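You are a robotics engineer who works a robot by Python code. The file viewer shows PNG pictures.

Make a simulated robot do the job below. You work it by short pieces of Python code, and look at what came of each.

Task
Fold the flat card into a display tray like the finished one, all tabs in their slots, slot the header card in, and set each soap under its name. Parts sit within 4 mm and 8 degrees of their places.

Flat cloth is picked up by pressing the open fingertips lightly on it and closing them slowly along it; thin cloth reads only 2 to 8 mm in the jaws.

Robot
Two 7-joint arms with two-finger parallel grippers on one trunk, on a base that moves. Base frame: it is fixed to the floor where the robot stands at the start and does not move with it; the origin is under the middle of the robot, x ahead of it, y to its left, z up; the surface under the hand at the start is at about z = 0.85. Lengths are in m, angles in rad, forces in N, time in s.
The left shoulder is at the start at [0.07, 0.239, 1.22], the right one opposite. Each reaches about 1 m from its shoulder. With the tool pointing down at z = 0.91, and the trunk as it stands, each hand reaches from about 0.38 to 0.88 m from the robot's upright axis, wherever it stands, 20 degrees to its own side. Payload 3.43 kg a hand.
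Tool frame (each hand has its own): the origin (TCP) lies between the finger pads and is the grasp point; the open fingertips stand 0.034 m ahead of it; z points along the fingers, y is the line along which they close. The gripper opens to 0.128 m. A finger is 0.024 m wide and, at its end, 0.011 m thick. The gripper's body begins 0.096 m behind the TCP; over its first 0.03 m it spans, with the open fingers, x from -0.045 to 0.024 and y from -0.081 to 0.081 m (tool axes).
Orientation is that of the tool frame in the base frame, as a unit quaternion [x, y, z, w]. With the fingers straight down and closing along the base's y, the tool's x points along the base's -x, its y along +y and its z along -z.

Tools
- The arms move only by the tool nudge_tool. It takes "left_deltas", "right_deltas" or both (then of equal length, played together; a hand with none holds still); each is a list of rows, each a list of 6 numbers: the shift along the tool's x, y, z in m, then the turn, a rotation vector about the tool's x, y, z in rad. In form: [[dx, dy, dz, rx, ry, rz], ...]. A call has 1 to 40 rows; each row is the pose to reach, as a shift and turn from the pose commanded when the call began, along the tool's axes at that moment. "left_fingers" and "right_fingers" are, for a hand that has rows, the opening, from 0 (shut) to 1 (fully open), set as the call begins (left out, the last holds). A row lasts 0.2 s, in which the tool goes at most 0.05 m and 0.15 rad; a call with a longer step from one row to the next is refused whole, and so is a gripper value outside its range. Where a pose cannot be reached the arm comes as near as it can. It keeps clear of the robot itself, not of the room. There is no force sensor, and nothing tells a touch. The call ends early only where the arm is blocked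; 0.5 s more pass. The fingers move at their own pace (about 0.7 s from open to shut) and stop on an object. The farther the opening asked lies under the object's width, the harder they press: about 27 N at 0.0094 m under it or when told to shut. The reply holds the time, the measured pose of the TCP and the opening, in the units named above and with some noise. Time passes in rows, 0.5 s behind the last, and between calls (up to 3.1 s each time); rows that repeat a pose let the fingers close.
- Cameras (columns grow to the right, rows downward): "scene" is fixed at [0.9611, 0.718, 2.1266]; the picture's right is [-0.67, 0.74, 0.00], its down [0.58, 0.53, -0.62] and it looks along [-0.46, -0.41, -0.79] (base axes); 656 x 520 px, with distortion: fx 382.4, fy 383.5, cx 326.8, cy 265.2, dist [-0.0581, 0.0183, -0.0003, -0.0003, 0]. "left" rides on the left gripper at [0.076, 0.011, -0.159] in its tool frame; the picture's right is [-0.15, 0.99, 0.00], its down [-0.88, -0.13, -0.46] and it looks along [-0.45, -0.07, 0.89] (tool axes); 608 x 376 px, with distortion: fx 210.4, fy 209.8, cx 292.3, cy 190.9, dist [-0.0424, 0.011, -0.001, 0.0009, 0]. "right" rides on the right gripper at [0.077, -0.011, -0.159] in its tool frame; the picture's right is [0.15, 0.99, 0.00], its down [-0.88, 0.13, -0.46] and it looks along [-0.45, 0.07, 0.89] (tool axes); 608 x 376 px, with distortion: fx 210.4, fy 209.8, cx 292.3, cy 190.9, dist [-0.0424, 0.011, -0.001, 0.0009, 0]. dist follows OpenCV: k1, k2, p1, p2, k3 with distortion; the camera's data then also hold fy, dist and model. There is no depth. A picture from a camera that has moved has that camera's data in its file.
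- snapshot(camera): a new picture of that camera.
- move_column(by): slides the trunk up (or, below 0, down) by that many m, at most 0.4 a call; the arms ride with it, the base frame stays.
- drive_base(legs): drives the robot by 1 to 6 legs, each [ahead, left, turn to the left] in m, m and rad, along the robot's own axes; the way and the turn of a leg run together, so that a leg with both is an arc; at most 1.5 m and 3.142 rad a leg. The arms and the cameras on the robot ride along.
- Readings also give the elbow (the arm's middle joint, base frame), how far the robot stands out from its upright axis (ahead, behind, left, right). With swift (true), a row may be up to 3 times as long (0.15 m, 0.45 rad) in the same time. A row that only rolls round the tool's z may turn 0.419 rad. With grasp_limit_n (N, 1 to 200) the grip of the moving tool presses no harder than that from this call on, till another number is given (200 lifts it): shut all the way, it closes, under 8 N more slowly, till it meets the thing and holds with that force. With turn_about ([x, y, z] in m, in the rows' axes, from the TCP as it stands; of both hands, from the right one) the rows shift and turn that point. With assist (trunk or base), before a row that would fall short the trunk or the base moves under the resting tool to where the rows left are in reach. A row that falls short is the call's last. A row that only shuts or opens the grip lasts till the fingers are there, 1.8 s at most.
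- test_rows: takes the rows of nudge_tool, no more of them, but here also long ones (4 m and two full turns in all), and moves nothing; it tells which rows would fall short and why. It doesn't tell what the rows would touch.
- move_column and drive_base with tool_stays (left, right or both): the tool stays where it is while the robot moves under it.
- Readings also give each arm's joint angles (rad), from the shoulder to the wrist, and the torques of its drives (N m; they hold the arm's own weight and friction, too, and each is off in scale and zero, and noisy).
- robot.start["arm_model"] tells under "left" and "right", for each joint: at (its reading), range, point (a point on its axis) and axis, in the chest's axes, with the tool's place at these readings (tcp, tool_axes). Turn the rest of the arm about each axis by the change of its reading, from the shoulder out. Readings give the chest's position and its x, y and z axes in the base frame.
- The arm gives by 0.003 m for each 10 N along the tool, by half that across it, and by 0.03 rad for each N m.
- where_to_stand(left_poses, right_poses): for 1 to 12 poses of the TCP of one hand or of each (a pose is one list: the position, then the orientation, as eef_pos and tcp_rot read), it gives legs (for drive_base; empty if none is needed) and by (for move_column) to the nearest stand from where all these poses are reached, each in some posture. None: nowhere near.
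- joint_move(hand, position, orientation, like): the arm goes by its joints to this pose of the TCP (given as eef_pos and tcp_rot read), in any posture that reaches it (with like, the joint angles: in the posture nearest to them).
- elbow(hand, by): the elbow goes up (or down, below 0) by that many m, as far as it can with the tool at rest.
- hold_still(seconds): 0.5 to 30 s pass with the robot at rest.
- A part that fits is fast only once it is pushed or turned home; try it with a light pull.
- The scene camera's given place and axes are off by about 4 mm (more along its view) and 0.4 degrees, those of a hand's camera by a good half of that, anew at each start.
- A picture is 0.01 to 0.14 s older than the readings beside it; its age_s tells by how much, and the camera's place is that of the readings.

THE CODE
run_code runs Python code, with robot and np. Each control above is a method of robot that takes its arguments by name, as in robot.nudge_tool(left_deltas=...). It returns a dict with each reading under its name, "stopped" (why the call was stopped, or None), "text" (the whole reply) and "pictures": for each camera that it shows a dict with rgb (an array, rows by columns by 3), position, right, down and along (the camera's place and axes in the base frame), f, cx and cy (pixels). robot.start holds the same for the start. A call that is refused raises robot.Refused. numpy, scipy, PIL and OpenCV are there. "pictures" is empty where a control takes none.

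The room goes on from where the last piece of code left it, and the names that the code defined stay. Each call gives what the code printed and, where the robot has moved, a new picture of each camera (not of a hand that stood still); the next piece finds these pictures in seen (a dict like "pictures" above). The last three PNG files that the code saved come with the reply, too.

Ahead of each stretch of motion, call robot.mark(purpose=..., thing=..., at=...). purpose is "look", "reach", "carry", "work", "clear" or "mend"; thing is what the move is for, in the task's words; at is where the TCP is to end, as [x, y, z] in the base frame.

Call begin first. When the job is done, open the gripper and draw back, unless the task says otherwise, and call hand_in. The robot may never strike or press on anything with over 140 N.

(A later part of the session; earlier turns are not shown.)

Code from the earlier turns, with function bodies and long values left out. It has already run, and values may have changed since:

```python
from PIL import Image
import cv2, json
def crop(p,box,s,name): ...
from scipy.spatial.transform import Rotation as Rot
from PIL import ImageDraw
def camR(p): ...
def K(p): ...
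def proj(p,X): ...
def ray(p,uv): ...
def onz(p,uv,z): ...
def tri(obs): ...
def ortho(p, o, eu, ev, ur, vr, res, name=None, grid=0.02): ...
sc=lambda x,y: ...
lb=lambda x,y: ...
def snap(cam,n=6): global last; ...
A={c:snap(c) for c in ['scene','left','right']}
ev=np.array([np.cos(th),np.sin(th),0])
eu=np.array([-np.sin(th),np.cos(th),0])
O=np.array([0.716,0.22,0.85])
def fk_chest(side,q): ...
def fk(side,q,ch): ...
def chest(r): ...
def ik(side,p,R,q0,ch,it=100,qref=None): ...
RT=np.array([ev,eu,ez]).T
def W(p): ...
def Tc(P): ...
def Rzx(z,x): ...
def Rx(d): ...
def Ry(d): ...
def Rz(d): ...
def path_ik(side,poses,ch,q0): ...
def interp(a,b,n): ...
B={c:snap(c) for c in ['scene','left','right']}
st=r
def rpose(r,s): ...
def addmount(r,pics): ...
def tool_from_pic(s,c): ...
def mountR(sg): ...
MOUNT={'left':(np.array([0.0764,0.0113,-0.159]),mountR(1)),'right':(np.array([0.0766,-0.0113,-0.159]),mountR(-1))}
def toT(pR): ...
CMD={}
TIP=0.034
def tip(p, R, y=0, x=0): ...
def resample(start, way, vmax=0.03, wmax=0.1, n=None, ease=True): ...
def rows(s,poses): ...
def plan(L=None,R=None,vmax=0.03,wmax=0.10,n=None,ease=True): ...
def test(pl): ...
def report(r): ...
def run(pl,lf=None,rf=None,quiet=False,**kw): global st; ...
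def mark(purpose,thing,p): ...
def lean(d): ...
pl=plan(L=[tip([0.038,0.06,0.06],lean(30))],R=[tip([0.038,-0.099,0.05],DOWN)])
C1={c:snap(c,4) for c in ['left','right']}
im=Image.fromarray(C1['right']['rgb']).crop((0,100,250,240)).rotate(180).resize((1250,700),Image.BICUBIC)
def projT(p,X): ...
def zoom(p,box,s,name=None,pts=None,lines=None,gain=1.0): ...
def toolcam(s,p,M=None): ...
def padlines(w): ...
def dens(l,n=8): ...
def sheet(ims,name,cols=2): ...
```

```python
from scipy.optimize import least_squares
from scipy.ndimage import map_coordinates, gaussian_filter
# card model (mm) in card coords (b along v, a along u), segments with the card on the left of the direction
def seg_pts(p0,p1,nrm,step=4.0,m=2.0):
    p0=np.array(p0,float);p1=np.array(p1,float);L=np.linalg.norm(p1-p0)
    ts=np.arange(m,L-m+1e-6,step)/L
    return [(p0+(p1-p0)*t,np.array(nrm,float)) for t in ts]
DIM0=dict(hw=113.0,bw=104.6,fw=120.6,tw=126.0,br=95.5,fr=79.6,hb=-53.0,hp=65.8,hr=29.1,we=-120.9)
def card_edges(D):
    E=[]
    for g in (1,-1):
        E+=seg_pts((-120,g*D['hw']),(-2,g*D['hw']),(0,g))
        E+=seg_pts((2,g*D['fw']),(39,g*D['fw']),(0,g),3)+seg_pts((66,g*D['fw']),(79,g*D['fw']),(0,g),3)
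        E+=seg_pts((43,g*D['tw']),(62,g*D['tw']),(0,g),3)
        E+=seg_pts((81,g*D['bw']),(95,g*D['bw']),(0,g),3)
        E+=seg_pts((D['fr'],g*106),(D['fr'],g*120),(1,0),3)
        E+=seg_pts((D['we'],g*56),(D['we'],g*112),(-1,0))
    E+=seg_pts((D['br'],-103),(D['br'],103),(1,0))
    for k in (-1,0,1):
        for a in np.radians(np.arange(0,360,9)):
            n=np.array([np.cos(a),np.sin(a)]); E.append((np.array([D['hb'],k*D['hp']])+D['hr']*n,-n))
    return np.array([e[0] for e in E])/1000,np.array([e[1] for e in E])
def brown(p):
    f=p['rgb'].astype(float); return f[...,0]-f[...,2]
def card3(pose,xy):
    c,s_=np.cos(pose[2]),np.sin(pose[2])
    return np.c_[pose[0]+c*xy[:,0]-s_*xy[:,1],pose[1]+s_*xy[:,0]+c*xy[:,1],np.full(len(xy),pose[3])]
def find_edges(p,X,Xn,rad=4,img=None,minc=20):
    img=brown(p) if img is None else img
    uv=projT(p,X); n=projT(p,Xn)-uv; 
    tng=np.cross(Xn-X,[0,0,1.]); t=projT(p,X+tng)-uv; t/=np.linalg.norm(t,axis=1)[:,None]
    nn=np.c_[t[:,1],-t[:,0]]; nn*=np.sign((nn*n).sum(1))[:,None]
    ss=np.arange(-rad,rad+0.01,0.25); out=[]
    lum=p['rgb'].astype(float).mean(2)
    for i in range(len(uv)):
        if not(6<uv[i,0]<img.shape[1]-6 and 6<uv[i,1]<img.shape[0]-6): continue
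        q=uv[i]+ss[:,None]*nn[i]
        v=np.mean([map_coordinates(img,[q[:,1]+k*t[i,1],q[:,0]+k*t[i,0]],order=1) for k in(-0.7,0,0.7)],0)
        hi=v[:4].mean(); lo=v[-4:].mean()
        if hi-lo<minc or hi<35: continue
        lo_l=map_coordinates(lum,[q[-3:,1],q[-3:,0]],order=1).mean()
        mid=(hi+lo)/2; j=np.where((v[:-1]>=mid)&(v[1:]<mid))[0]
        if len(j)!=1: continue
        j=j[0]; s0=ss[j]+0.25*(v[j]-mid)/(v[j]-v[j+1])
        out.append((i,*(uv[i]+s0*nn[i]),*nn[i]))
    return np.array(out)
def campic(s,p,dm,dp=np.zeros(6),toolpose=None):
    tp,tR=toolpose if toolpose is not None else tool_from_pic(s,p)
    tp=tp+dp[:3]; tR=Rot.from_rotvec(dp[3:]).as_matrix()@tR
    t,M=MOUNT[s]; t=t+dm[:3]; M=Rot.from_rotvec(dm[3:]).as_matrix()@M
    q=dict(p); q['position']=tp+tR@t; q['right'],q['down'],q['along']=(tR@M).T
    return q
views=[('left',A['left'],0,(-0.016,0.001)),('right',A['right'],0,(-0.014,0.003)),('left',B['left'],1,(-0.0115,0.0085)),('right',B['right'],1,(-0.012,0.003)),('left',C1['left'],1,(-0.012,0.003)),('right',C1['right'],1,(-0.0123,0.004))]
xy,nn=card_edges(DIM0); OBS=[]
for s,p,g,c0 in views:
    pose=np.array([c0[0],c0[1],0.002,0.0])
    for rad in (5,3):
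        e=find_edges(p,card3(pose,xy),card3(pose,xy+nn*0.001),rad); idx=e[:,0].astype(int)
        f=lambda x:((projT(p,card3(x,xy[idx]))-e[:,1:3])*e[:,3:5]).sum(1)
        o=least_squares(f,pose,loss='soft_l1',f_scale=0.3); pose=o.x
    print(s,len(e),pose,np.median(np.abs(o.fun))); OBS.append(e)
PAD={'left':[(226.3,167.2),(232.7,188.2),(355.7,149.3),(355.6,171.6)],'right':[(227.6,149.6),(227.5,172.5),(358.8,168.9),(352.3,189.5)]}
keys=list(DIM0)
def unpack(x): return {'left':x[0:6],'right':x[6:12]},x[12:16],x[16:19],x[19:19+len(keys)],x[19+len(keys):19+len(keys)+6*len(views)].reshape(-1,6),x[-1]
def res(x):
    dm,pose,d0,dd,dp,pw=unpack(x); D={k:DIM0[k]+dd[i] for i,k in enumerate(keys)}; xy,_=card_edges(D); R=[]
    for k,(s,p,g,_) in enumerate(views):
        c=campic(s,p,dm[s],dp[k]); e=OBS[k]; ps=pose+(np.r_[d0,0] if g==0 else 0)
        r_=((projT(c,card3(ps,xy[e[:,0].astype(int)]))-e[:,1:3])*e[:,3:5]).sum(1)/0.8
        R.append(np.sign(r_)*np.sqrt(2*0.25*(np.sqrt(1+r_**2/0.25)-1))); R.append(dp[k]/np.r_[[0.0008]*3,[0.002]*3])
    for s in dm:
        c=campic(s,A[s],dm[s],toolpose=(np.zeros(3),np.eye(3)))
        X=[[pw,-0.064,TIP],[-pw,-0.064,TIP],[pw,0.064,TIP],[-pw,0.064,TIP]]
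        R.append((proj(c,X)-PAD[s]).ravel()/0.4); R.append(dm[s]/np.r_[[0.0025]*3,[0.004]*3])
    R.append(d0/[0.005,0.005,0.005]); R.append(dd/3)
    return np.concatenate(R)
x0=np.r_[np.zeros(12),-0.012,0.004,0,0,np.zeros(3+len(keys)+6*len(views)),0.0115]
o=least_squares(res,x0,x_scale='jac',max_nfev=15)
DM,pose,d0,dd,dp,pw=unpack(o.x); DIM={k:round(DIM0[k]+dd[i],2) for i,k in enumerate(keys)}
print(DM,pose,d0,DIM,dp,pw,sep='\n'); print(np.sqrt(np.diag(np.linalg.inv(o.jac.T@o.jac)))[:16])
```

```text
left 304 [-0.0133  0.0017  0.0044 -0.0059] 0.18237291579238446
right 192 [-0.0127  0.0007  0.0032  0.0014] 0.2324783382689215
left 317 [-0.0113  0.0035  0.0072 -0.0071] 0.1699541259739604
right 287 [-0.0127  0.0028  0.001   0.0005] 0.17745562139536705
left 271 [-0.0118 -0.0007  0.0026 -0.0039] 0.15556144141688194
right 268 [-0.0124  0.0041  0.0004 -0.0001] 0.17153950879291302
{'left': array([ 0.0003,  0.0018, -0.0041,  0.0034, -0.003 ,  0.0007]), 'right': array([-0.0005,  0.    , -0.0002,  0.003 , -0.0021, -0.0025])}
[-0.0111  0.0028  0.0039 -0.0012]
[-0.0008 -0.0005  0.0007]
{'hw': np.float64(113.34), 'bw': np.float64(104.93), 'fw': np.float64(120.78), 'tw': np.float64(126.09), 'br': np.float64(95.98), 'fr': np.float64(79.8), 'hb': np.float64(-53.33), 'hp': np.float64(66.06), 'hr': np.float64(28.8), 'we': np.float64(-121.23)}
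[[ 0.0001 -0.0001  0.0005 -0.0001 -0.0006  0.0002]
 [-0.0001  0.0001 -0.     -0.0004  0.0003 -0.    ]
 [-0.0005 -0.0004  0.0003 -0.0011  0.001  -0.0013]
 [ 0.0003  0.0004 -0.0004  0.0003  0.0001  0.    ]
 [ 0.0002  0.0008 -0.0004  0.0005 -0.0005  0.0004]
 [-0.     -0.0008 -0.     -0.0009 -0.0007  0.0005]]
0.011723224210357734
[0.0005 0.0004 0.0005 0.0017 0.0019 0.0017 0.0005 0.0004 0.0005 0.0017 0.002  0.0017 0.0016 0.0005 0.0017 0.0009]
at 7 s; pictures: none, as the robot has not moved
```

```python
CARD=pose.copy()
def cal(s,p): return campic(s,p,DM[s])
ZT=-0.0027
Rr=lean(-2.3)
Lhold=tip([0.0415,0.040,0.0008],lean(30))
Rtouch=tip([0.0415,-0.127,ZT+0.0004-0.0012],Rr,y=-0.029)
pl=plan(L=[tip([0.0415,0.040,0.015],lean(30)),Lhold],R=[(Rtouch[0]+[0,0,0.015],Rr),Rtouch],vmax=0.008)
print(len(pl['left']))
mark('reach','right side flap of the card',Rtouch[0])
run(pl)
def look(cams=('left','right'),n=4):
    return {c:(cal(c,snap(c,n)) if c!='scene' else snap(c,n)) for c in cams}
V1=look()
for s in V1: print(s,toT(tool_from_pic(s,snap(s,1)))[0]-CMD[s][0])
zoom(V1['right'],(230,110,370,220),8,'a.png',gain=1.3)
zoom(V1['left'],(120,100,330,220),6,'b.png',gain=1.3)
```

```text
11
left tcp [40.3 57.7 36.3] tip [40.4 40.6  6.9] err [-1.2  0.7  6.1] [-0.2 -0.2 -0.2] w 0.0
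    q [1.185, 0.51, -1.333, 1.656, -1.656, 1.169, -2.091] tau [23.1, 1.82, 9.12, 2.54, -0.25, -0.28, -0.06] elb [-0.14  0.46  0.23]
right tcp [  41.2 -100.4   36.6] tip [ 41.4 -99.1   2.6] err [-0.3 -1.   5. ] [-0.1 -0.3 -0.2] w 0.0573
    q [1.358, 0.557, -1.513, 1.686, -1.749, 1.501, -2.016] tau [23.91, 0.44, 8.54, 1.04, 0.2, 0.48, 0.01] elb [-0.14 -0.4   0.29]
stopped None clock 9.3 chest [-0.5752  0.0433  0.3687]
left [-0.0015  0.0004  0.0057]
right [-0.0013  0.0006  0.0035]
at 9 s; pictures: scene, right, left, a.png, b.png
```

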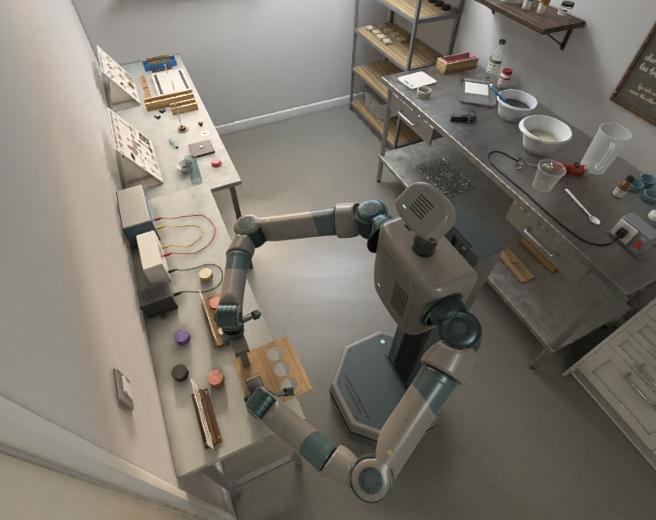

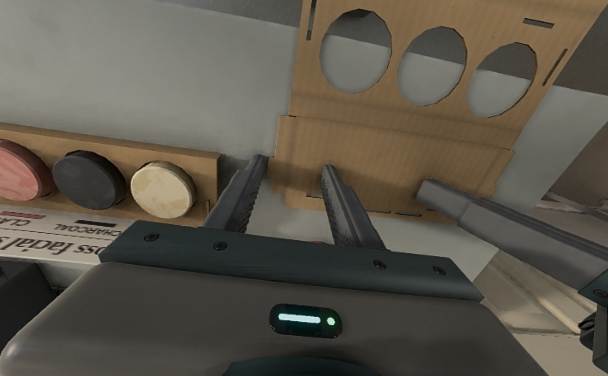

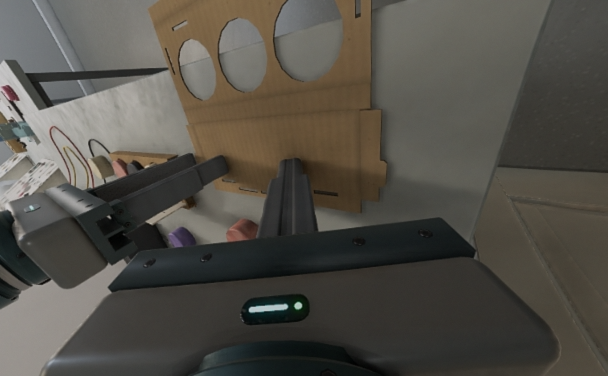

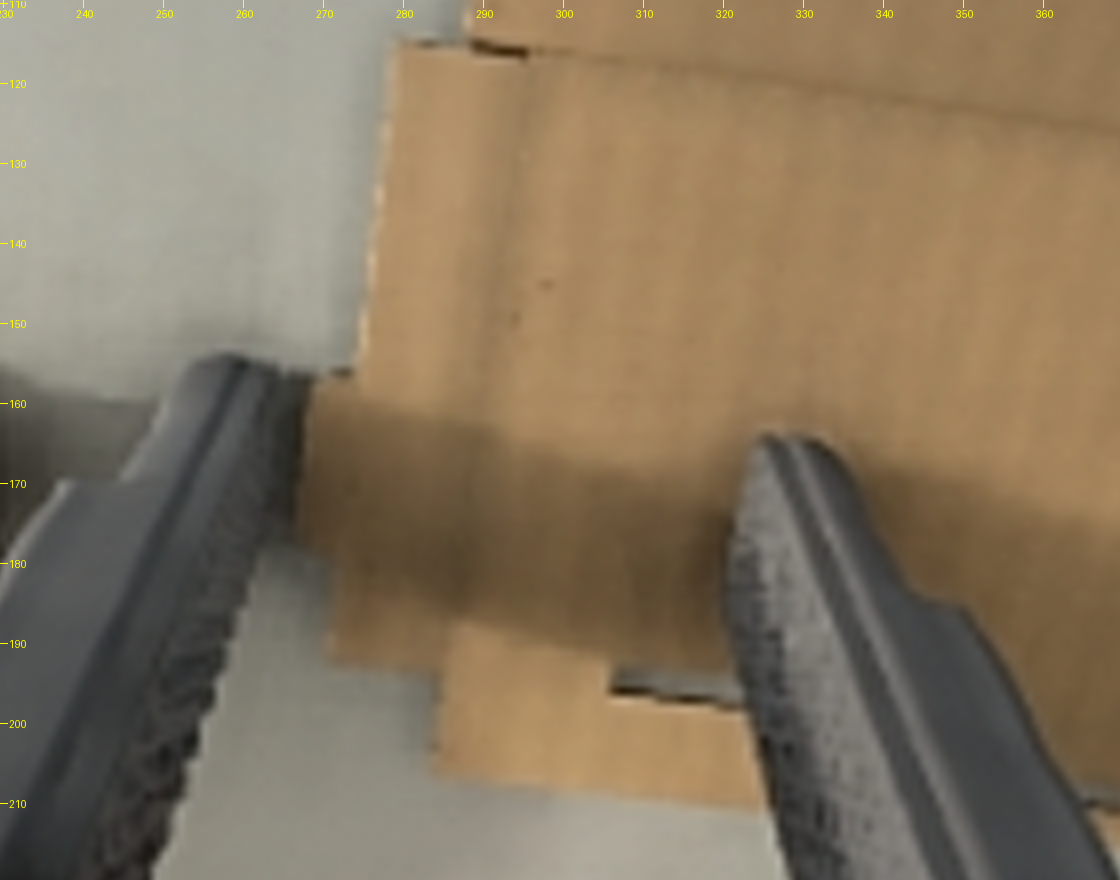

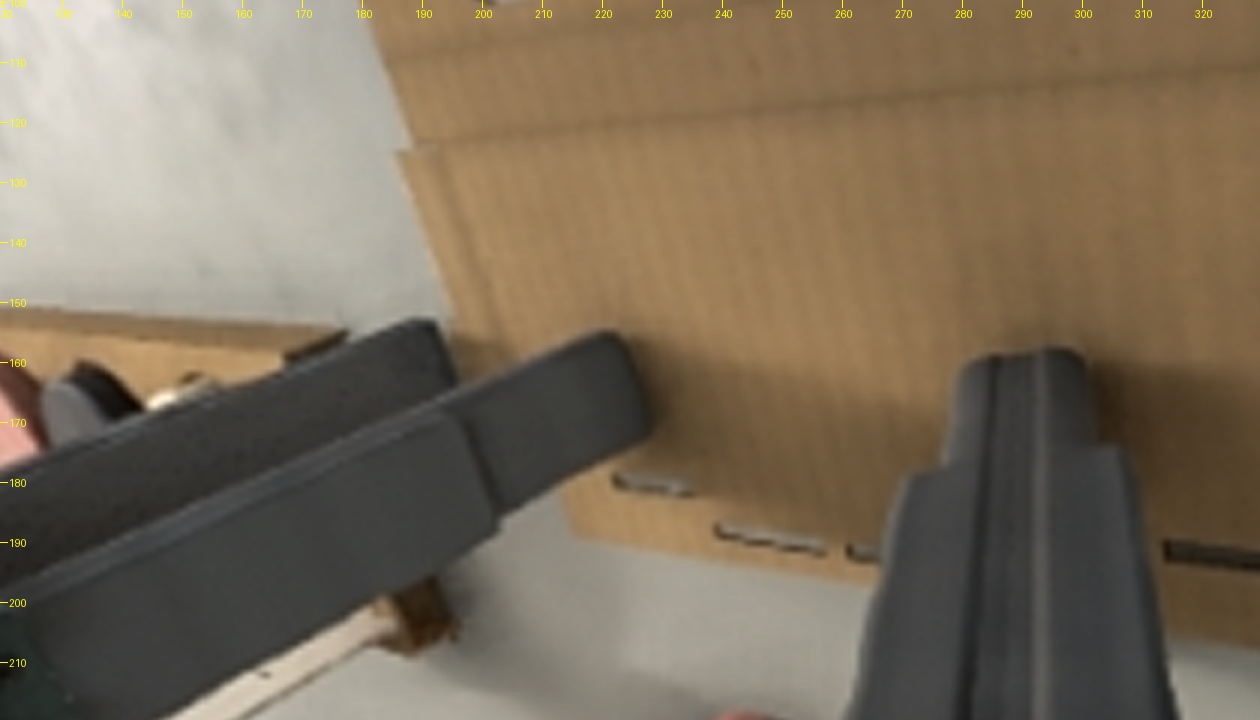

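```python
ZT=0.0003
uh=-0.101; Lf=0.021; zh=0.0008-0.0008
def padR(u,z): return tip([0.0415,u,z],Rr,y=-0.029)
way=[padR(uh-Lf+0.0035,-0.002)]+[padR(uh-(Lf-0.0035)*np.cos(a),zh+(Lf-0.0025)*np.sin(a)) for a in np.radians([5,15,25,35,45])]
pl=plan(R=way,vmax=0.003)
print(len(pl['right']))
mark('work','right side flap of the card',way[-1][0])
run(pl)
V2=look()
zoom(V2['right'],(230,110,370,220),8,'a.png',gain=1.3)
zoom(V2['left'],(120,100,330,220),6,'b.png',gain=1.3)
```

```text
12
left tcp [41.5 57.2 35.4] tip [41.5 40.2  6. ] err [-0.   0.2  5.2] [-0.1 -0.1 -0.2] w 0.0
    q [1.185, 0.51, -1.333, 1.653, -1.653, 1.171, -2.093] tau [23.49, 1.43, 8.27, 2.46, -0.43, -0.4, 0.01] elb [-0.14  0.46  0.23]
right tcp [ 40.6 -85.6  48.7] tip [ 40.6 -84.3  14.7] err [-0.9  0.1  0.5] [-0.1  0.1 -0.1] w 0.0576
    q [1.375, 0.532, -1.503, 1.682, -1.726, 1.522, -1.998] tau [27.41, -0.84, 10.58, 1.13, 0.11, 0.3, 0.03] elb [-0.13 -0.38  0.3 ]
stopped None clock 11.9 chest [-0.575   0.0434  0.3684]
at 12 s; pictures: scene, right, a.png, b.png
```

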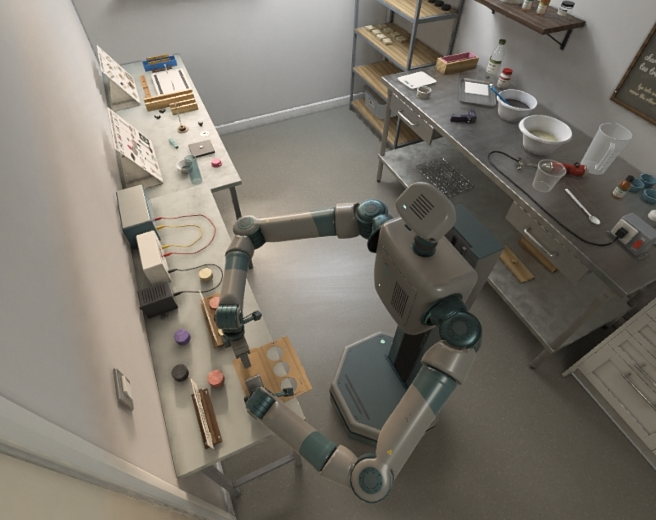

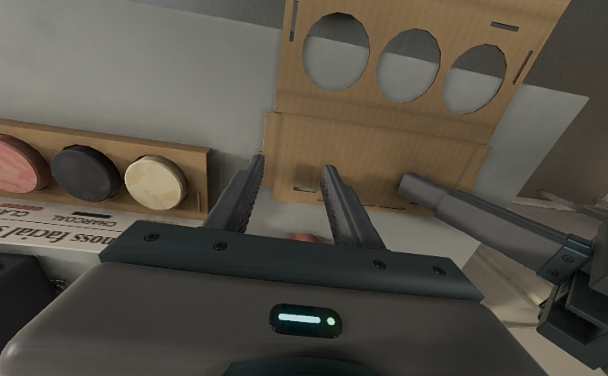

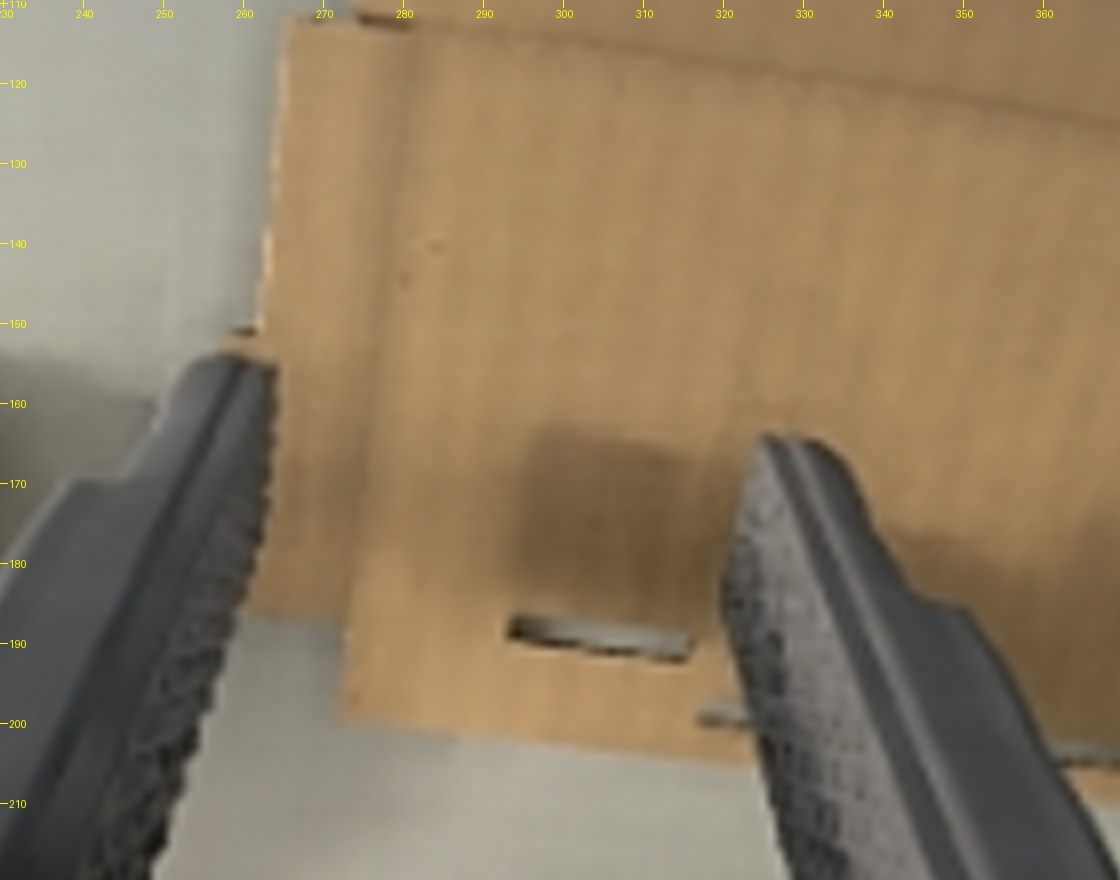

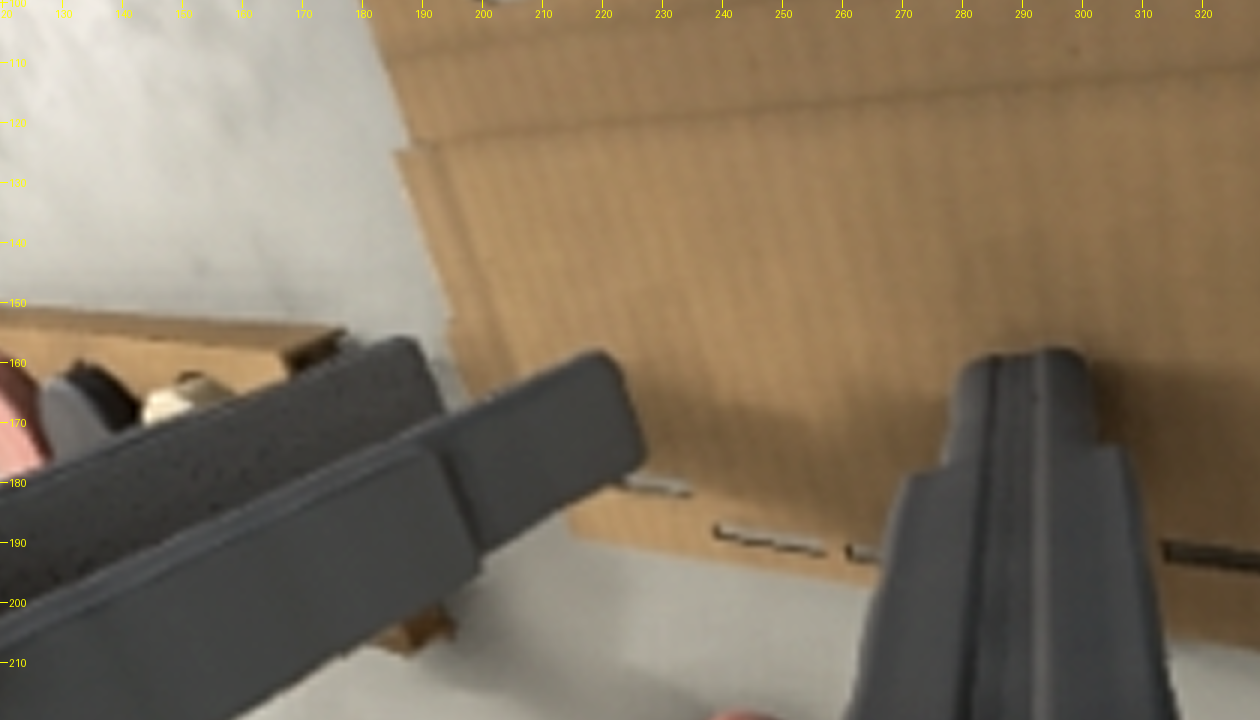

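```python
def snap(cam,n=4):
    ps=[robot.snapshot(camera=cam)['pictures'][cam] for i in range(n)]
    p=dict(ps[-1])
    p['rgb']=np.clip(np.mean([q['rgb'].astype(float) for q in ps],0)+0.5,0,255).astype(np.uint8)
    U,_,Vt=np.linalg.svd(camR(p)); p['right'],p['down'],p['along']=U@Vt
    return p
def uncal(s,q,dm):
    t,M=MOUNT[s]; t2=t+dm[:3]; M2=Rot.from_rotvec(dm[3:]).as_matrix()@M
    tR=camR(q).T@M2.T; tp=q['position']-tR@t2
    p=dict(q); p['position']=tp+tR@t; p['right'],p['down'],p['along']=(tR@M).T; return p
DM0={k:v.copy() for k,v in DM.items()}
views=views[:6]; OBS=OBS[:6]
xy,nn=card_edges(DIM0)
for s,q in [('left',V1['left']),('right',V1['right']),('right',V2['right'])]:
    p=uncal(s,q,DM0[s]); pose=CARD.copy()
    for rad in (4,2.5):
        e=find_edges(q,card3(pose,xy),card3(pose,xy+nn*0.001),rad); idx=e[:,0].astype(int)
        f=lambda x:((projT(q,card3(x,xy[idx]))-e[:,1:3])*e[:,3:5]).sum(1)
        o=least_squares(f,pose,loss='soft_l1',f_scale=0.3); pose=o.x
    print(s,len(e),pose,np.median(np.abs(o.fun))); views.append((s,p,1,None)); OBS.append(e)
def res2(xx):
    x=xx[:-3]; fs={'left':xx[-3],'right':xx[-2]}; pz=xx[-1]
    dm,pose,d0,dd,dp,pw=unpack(x); D={k:DIM0[k]+dd[i] for i,k in enumerate(keys)}; xy,_=card_edges(D); R=[]
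    for k,(s,p,g,_) in enumerate(views):
        c=campic(s,p,dm[s],dp[k]); c['f']*=1+fs[s]; c['fy']*=1+fs[s]; e=OBS[k]; ps=pose+(np.r_[d0,0] if g==0 else 0)
        r_=((projT(c,card3(ps,xy[e[:,0].astype(int)]))-e[:,1:3])*e[:,3:5]).sum(1)/0.8
        R.append(np.sign(r_)*np.sqrt(2*0.25*(np.sqrt(1+r_**2/0.25)-1))); R.append(dp[k]/np.r_[[0.0007]*3,[0.002]*3])
    for s in dm:
        c=campic(s,A[s],dm[s],toolpose=(np.zeros(3),np.eye(3))); c['f']*=1+fs[s]; c['fy']*=1+fs[s]
        X=[[pw,-0.064,TIP+pz],[-pw,-0.064,TIP+pz],[pw,0.064,TIP+pz],[-pw,0.064,TIP+pz]]
        R.append((proj(c,X)-PAD[s]).ravel()/0.4); R.append(dm[s]/np.r_[0.002,0.002,0.004,[0.004]*3]); R.append([fs[s]/0.01])
    R.append(d0/[0.005,0.005,0.005]); R.append(dd/3); R.append([(pose[3]-0.0015)/0.0004,pz/0.004])
    return np.concatenate(R)
x0=np.r_[np.zeros(12),-0.012,0.004,0,0,np.zeros(3+len(keys)+6*len(views)),0.0115,0,0,0]
o=least_squares(res2,x0,x_scale='jac',max_nfev=12)
DM1,pose,d0,dd,dp,pw=unpack(o.x[:-3]); DIM={k:float(round(DIM0[k]+dd[i],2)) for i,k in enumerate(keys)}
print(DM1,pose,d0,DIM,dp,pw,o.x[-3:],sep='\n'); sd=np.sqrt(np.diag(np.linalg.inv(o.jac.T@o.jac))); print(sd[:16],sd[-3:])
FS={'left':o.x[-3],'right':o.x[-2]}
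sheet([zoom(C1['right'],(425,170,505,230),8,gain=1.5),zoom(C1['left'],(165,140,235,200),8,gain=2),zoom(V2['left'],(165,140,235,200),8,gain=2),zoom(V1['right'],(405,165,485,225),8,gain=1.5)],'a.png')
```

```text
left 208 [-0.0119  0.0017  0.005   0.0005] 0.13197071462611548
right 227 [-0.0115  0.0031  0.0029 -0.0009] 0.2163634651051961
right 233 [-0.0126  0.0032  0.0012 -0.0015] 0.1954305194066372
{'left': array([-0.0002,  0.0015, -0.0059,  0.0022, -0.0033,  0.0007]), 'right': array([-0.0005,  0.0002, -0.0031,  0.0038, -0.0024, -0.0025])}
[-0.0115  0.0031  0.0033  0.0015]
[-0.0007 -0.0006  0.0014]
{'hw': 113.41, 'bw': 105.12, 'fw': 120.98, 'tw': 126.33, 'br': 96.02, 'fr': 79.99, 'hb': -53.38, 'hp': 66.11, 'hr': 28.88, 'we': -121.33}
[[ 0.0002 -0.0001  0.     -0.0002 -0.0003  0.0003]
 [-0.0001  0.0001 -0.0001 -0.0006  0.0006  0.0001]
 [-0.0003 -0.0001  0.0003 -0.0009  0.0013 -0.0014]
 [ 0.0002  0.0006 -0.0005  0.0009  0.0006 -0.0003]
 [-0.0004  0.0001  0.0001  0.0002  0.      0.0005]
 [-0.0003 -0.0005 -0.0002 -0.0006 -0.0003 -0.    ]
 [ 0.0002  0.0006 -0.0005  0.0003 -0.0013  0.0001]
 [-0.0002 -0.0002  0.0002 -0.0005  0.     -0.    ]
 [ 0.0008 -0.0006  0.0007 -0.0007 -0.0013  0.0008]]
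0.011725362516861045
[-0.0053 -0.0019 -0.003 ]
[0.0005 0.0004 0.0009 0.0016 0.0016 0.0016 0.0006 0.0004 0.0008 0.0013 0.0017 0.0015 0.0015 0.0003 0.0015 0.0004] [0.0031 0.003  0.0008]
at 12 s; pictures: a.png
```

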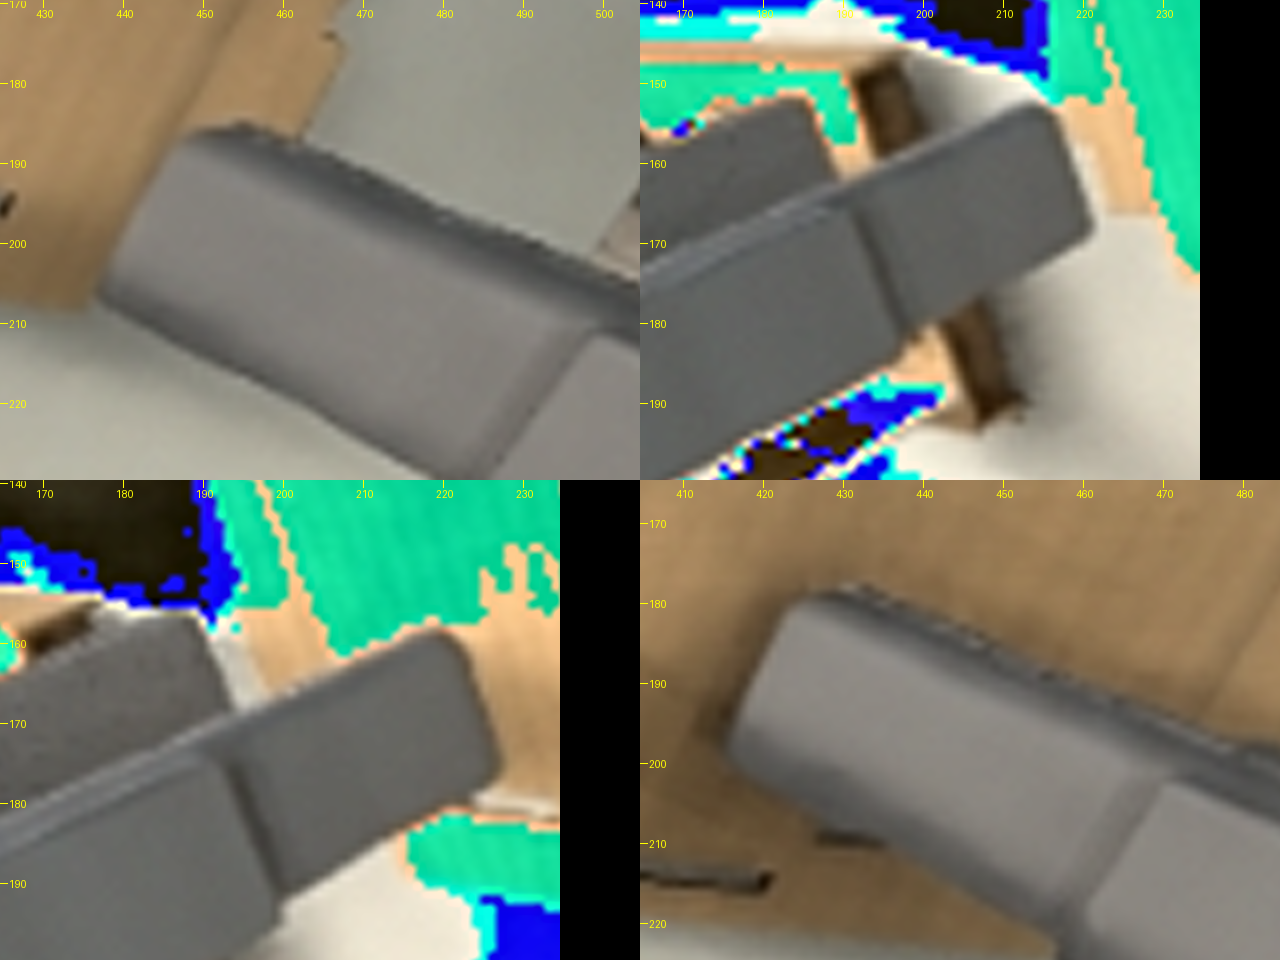

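```python
def zoom(p,box,s,name=None,pts=None,lines=None,gain=1.0):
    x0,y0,x1,y1=box
    M=np.array([[s,0,(-x0+0.5)*s-0.5],[0,s,(-y0+0.5)*s-0.5]],float)
    im=cv2.warpAffine(np.clip(p['rgb'].astype(float)*gain,0,255).astype(np.uint8),M,(int((x1-x0)*s),int((y1-y0)*s)),flags=cv2.INTER_CUBIC)
    im=Image.fromarray(im); d=ImageDraw.Draw(im,'RGBA')
    f=lambda q:((q[0]-x0+0.5)*s-0.5,(q[1]-y0+0.5)*s-0.5)
    for x in range(int(np.ceil(x0/10)*10),int(x1),10): d.text((f((x,0))[0]-8,8),str(x),fill=(255,255,0,255)); d.line([(f((x,0))[0],0),(f((x,0))[0],7)],fill=(255,255,0,255))
    for y in range(int(np.ceil(y0/10)*10),int(y1),10): d.text((9,f((0,y))[1]-5),str(y),fill=(255,255,0,255)); d.line([(0,f((0,y))[1]),(7,f((0,y))[1])],fill=(255,255,0,255))
    if pts is not None:
        for q in pts:
            a,b=f(q); d.ellipse([a-2,b-2,a+2,b+2],outline=(255,0,0,255))
    if lines is not None:
        for l in lines: d.line([f(q) for q in l],fill=(0,255,255,150))
    if name: im.save(name)
    return im
DM=DM1; CARD=pose.copy()
def cal(s,p,dp=np.zeros(6)):
    c=campic(s,p,DM[s],dp); c['f']*=1+FS[s]; c['fy']*=1+FS[s]; c['side']=s; c['tool']=toT(tool_from_pic(s,p)); return c
def fingerlines(pR,w,zb=-0.0):
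    p,R=pR; ls=[]
    for g in (-1,1):
        c=[[0.012,g*w/2],[-0.012,g*w/2],[-0.012,g*(w/2+0.011)],[0.012,g*(w/2+0.011)]]
        ls.append([c[i%4]+[TIP] for i in range(5)])
        for k in c: ls.append([k+[TIP],k+[zb]])
    return [p+np.array(l)@R.T for l in ls]
def tp(k):
    s,p,_,_=views[k]; a,b=tool_from_pic(s,p); return toT((a+dp[k][:3],Rot.from_rotvec(dp[k][3:]).as_matrix()@b))
def cv(k): return cal(views[k][0],views[k][1],dp[k])
ims=[zoom(cv(5),(425,170,505,230),8,gain=1.5,lines=[projT(cv(5),l) for l in fingerlines(tp(4),0)]),
zoom(cv(4),(165,135,245,195),8,gain=2,lines=[projT(cv(4),l) for l in fingerlines(tp(5),0.0574)]),
zoom(cv(6),(165,140,245,200),8,gain=2,lines=[projT(cv(6),l) for l in fingerlines(tp(7),0.0574)]),
zoom(cv(7),(405,165,485,225),8,gain=1.5,lines=[projT(cv(7),l) for l in fingerlines(tp(6),0)])]
sheet(ims,'a.png')
ims=[zoom(cv(k),b,16,gain=1.8,lines=[projT(cv(k),l) for l in fingerlines(tp(k),w)]) for k,b,w in [(7,(240,148,280,183),0.0574),(7,(310,158,350,193),0.0574),(4,(270,150,310,185),0),(3,(200,143,240,178),0.128)]]
sheet(ims,'b.png')
```

```text
at 12 s; pictures: a.png, b.png
```

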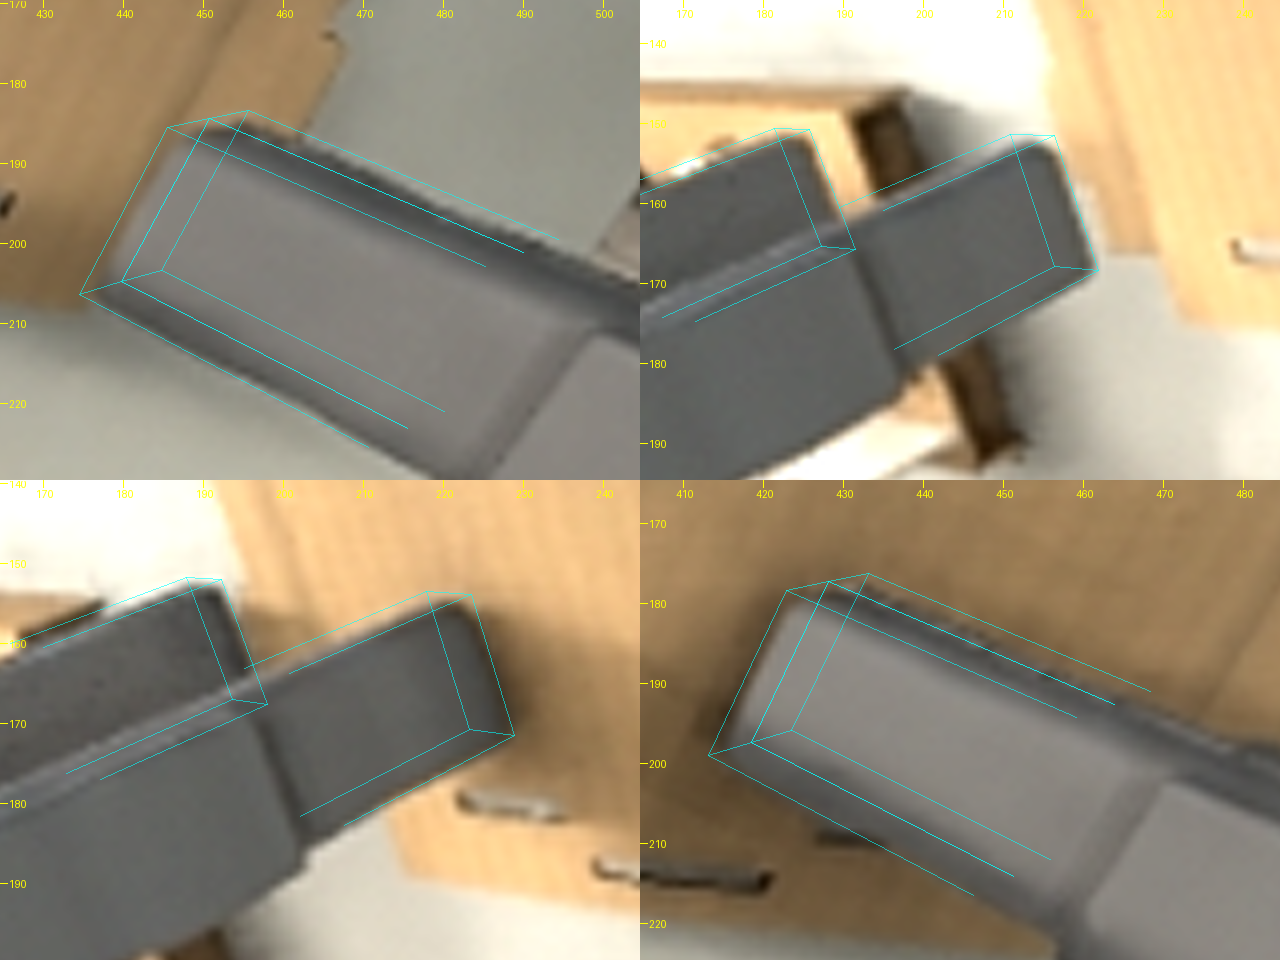

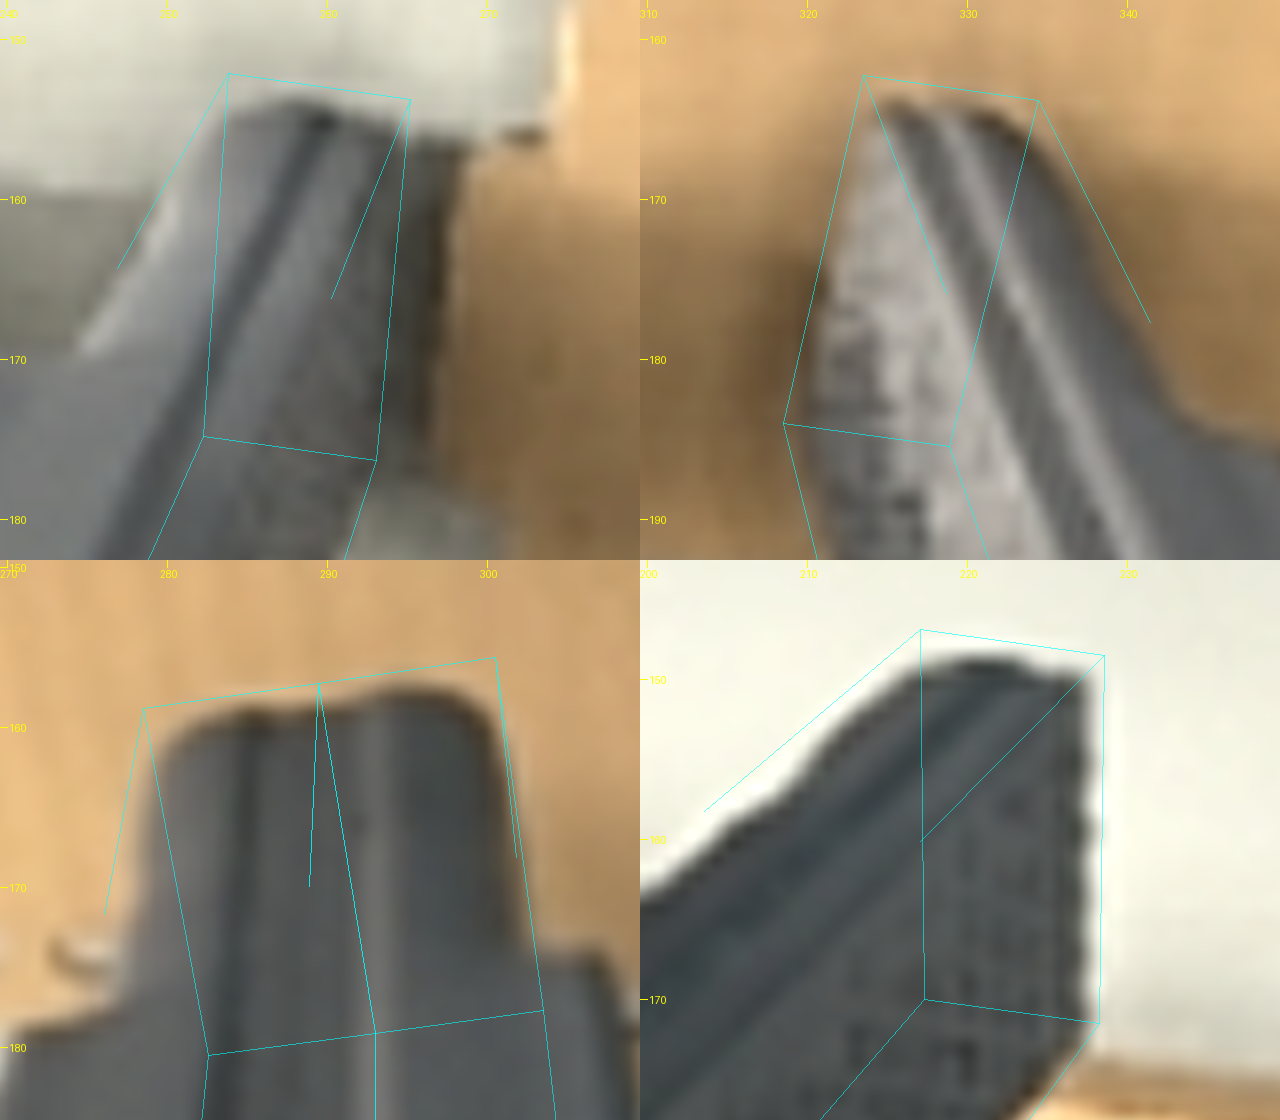

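```python
way=[padR(-0.125,0.006),padR(-0.125,-0.002),padR(-0.114,-0.002)]
pl=plan(R=way,vmax=0.005)
print(len(pl['right']))
mark('mend','right side flap of the card',way[-1][0])
run(pl)
V3=look()
zoom(V3['right'],(230,110,370,220),8,'a.png',gain=1.3)
zoom(V3['left'],(150,110,260,200),10,'b.png',gain=1.3)
```

```text
10
left tcp [40.9 58.2 35.7] tip [40.9 41.2  6.2] err [-0.6  1.2  5.5] [ 0.1 -0.2 -0.2] w 0.0
    q [1.187, 0.51, -1.333, 1.653, -1.655, 1.175, -2.091] tau [22.37, -0.82, 8.33, 3.14, 0.07, -0.91, -0.03] elb [-0.15  0.46  0.23]
right tcp [ 42.  -92.   35.1] tip [ 42.  -91.    1.1] err [ 0.5 -5.6  2. ] [-0.7  0.1 -0.4] w 0.059
    q [1.36, 0.532, -1.513, 1.672, -1.747, 1.513, -2.002] tau [25.28, -6.19, 11.08, 3.36, 1.01, -1.81, 0.06] elb [-0.13 -0.39  0.29]
stopped None clock 14.3 chest [-0.5748  0.0416  0.3694]
at 14 s; pictures: scene, right, a.png, b.png
```

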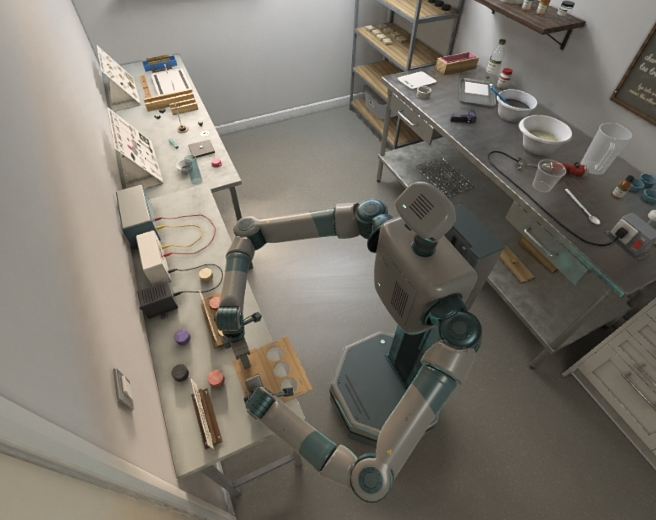

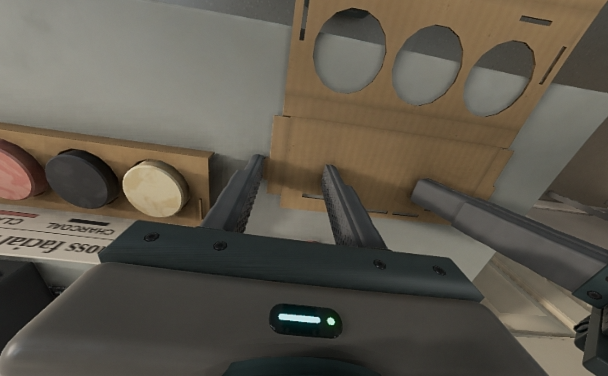

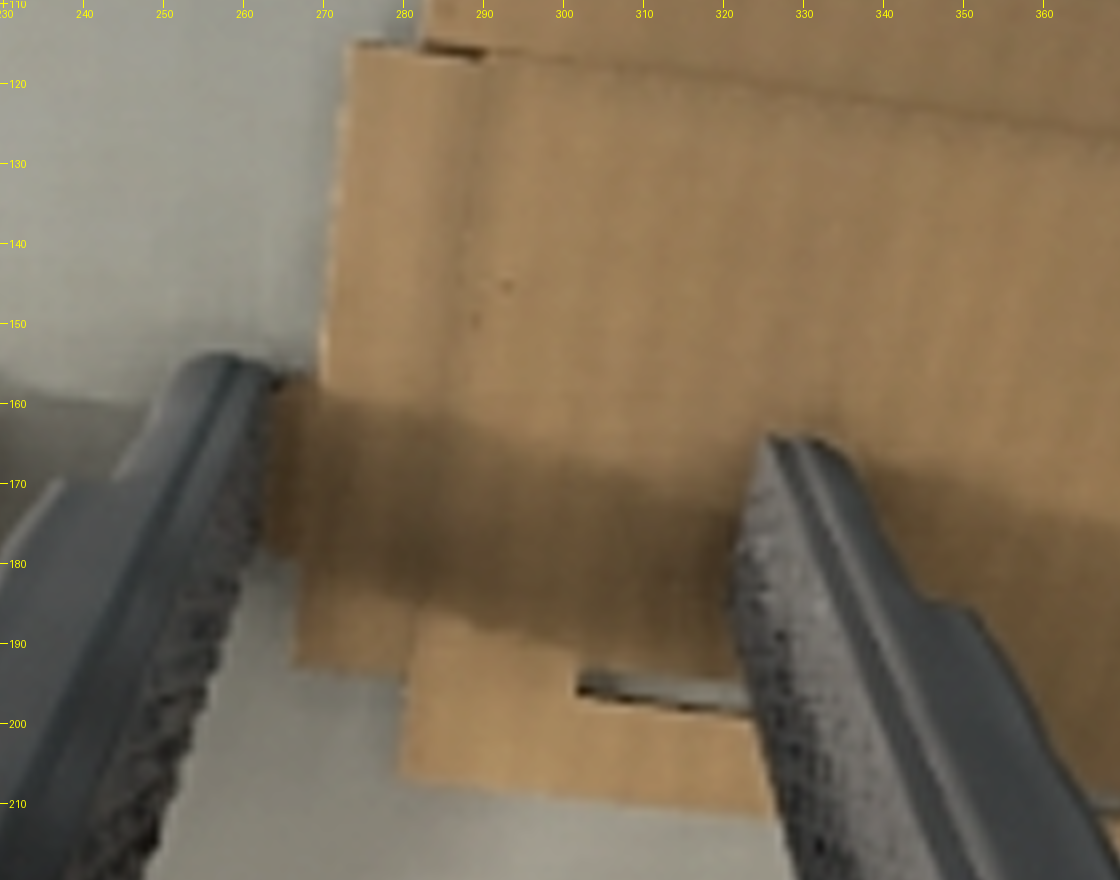

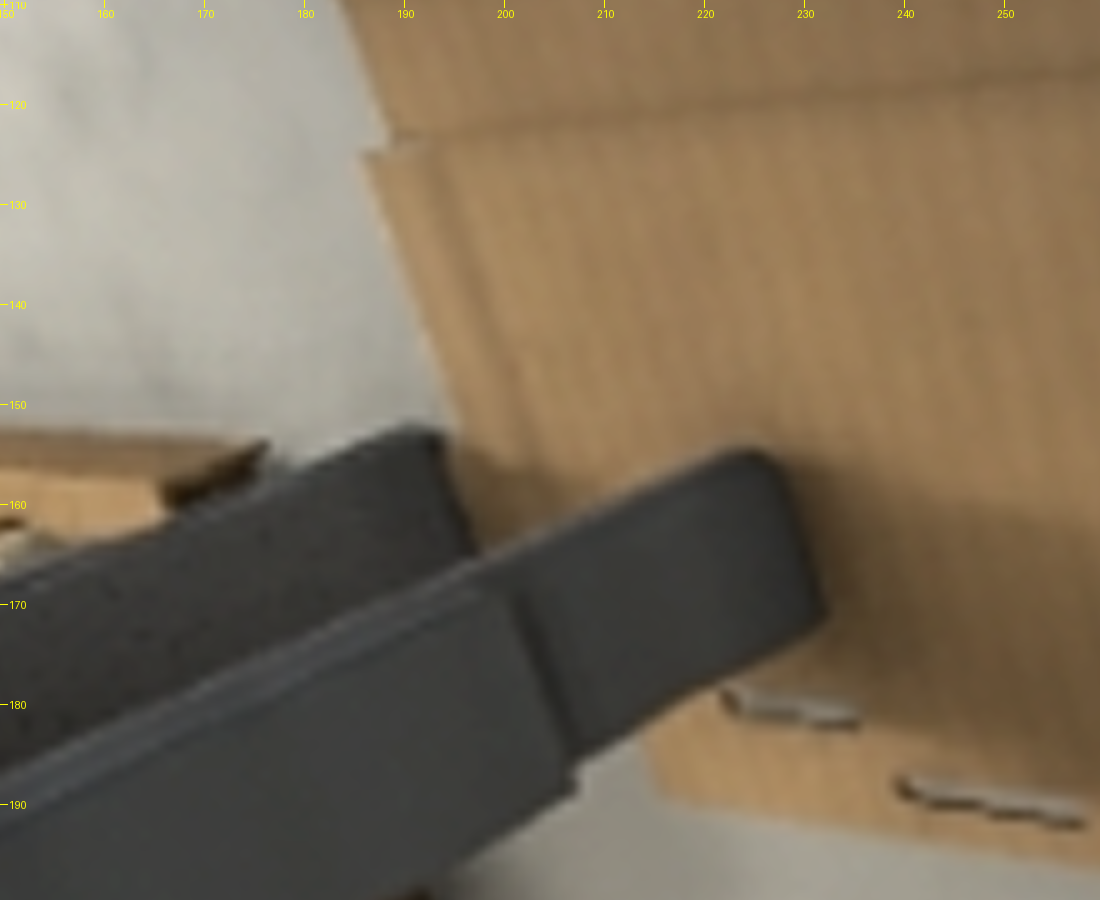

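```python
def arcpt(a,N=7.5,T=2.0,L=0.021):
    a=np.radians(a); Fu=N*np.cos(a)+T*np.sin(a); Fz=-N*np.sin(a)+T*np.cos(a)
    return -L*np.cos(a)+Fu/1150, L*np.sin(a)+Fz/2000
uh=-0.100
way=[padR(uh+arcpt(a)[0],-0.0003+arcpt(a)[1]) for a in [0,10,20,30,40]]
pl=plan(R=way,vmax=0.003)
print(len(pl['right']))
mark('work','right side flap of the card',way[-1][0])
run(pl)
V4=look()
zoom(V4['right'],(230,110,370,220),8,'a.png',gain=1.3)
zoom(V4['left'],(150,110,260,200),10,'b.png',gain=1.3)
```

```text
8
left tcp [41.  58.4 35.6] tip [41.1 41.4  6.1] err [-0.5  1.4  5.4] [ 0.1 -0.3 -0. ] w 0.0
    q [1.185, 0.51, -1.333, 1.655, -1.656, 1.171, -2.091] tau [23.22, 0.29, 7.54, 2.6, 0.19, -0.45, -0.02] elb [-0.14  0.46  0.23]
right tcp [ 40.4 -81.7  47.8] tip [ 40.3 -80.4  13.8] err [-1.1  0.6  1.1] [ 0.   0.1 -0. ] w 0.0575
    q [1.374, 0.524, -1.503, 1.677, -1.73, 1.52, -1.995] tau [27.69, -0.4, 11.0, 1.26, 0.03, 0.28, -0.02] elb [-0.13 -0.39  0.3 ]
stopped None clock 16.2 chest [-0.5744  0.0421  0.3695]
at 16 s; pictures: scene, right, a.png, b.png
```

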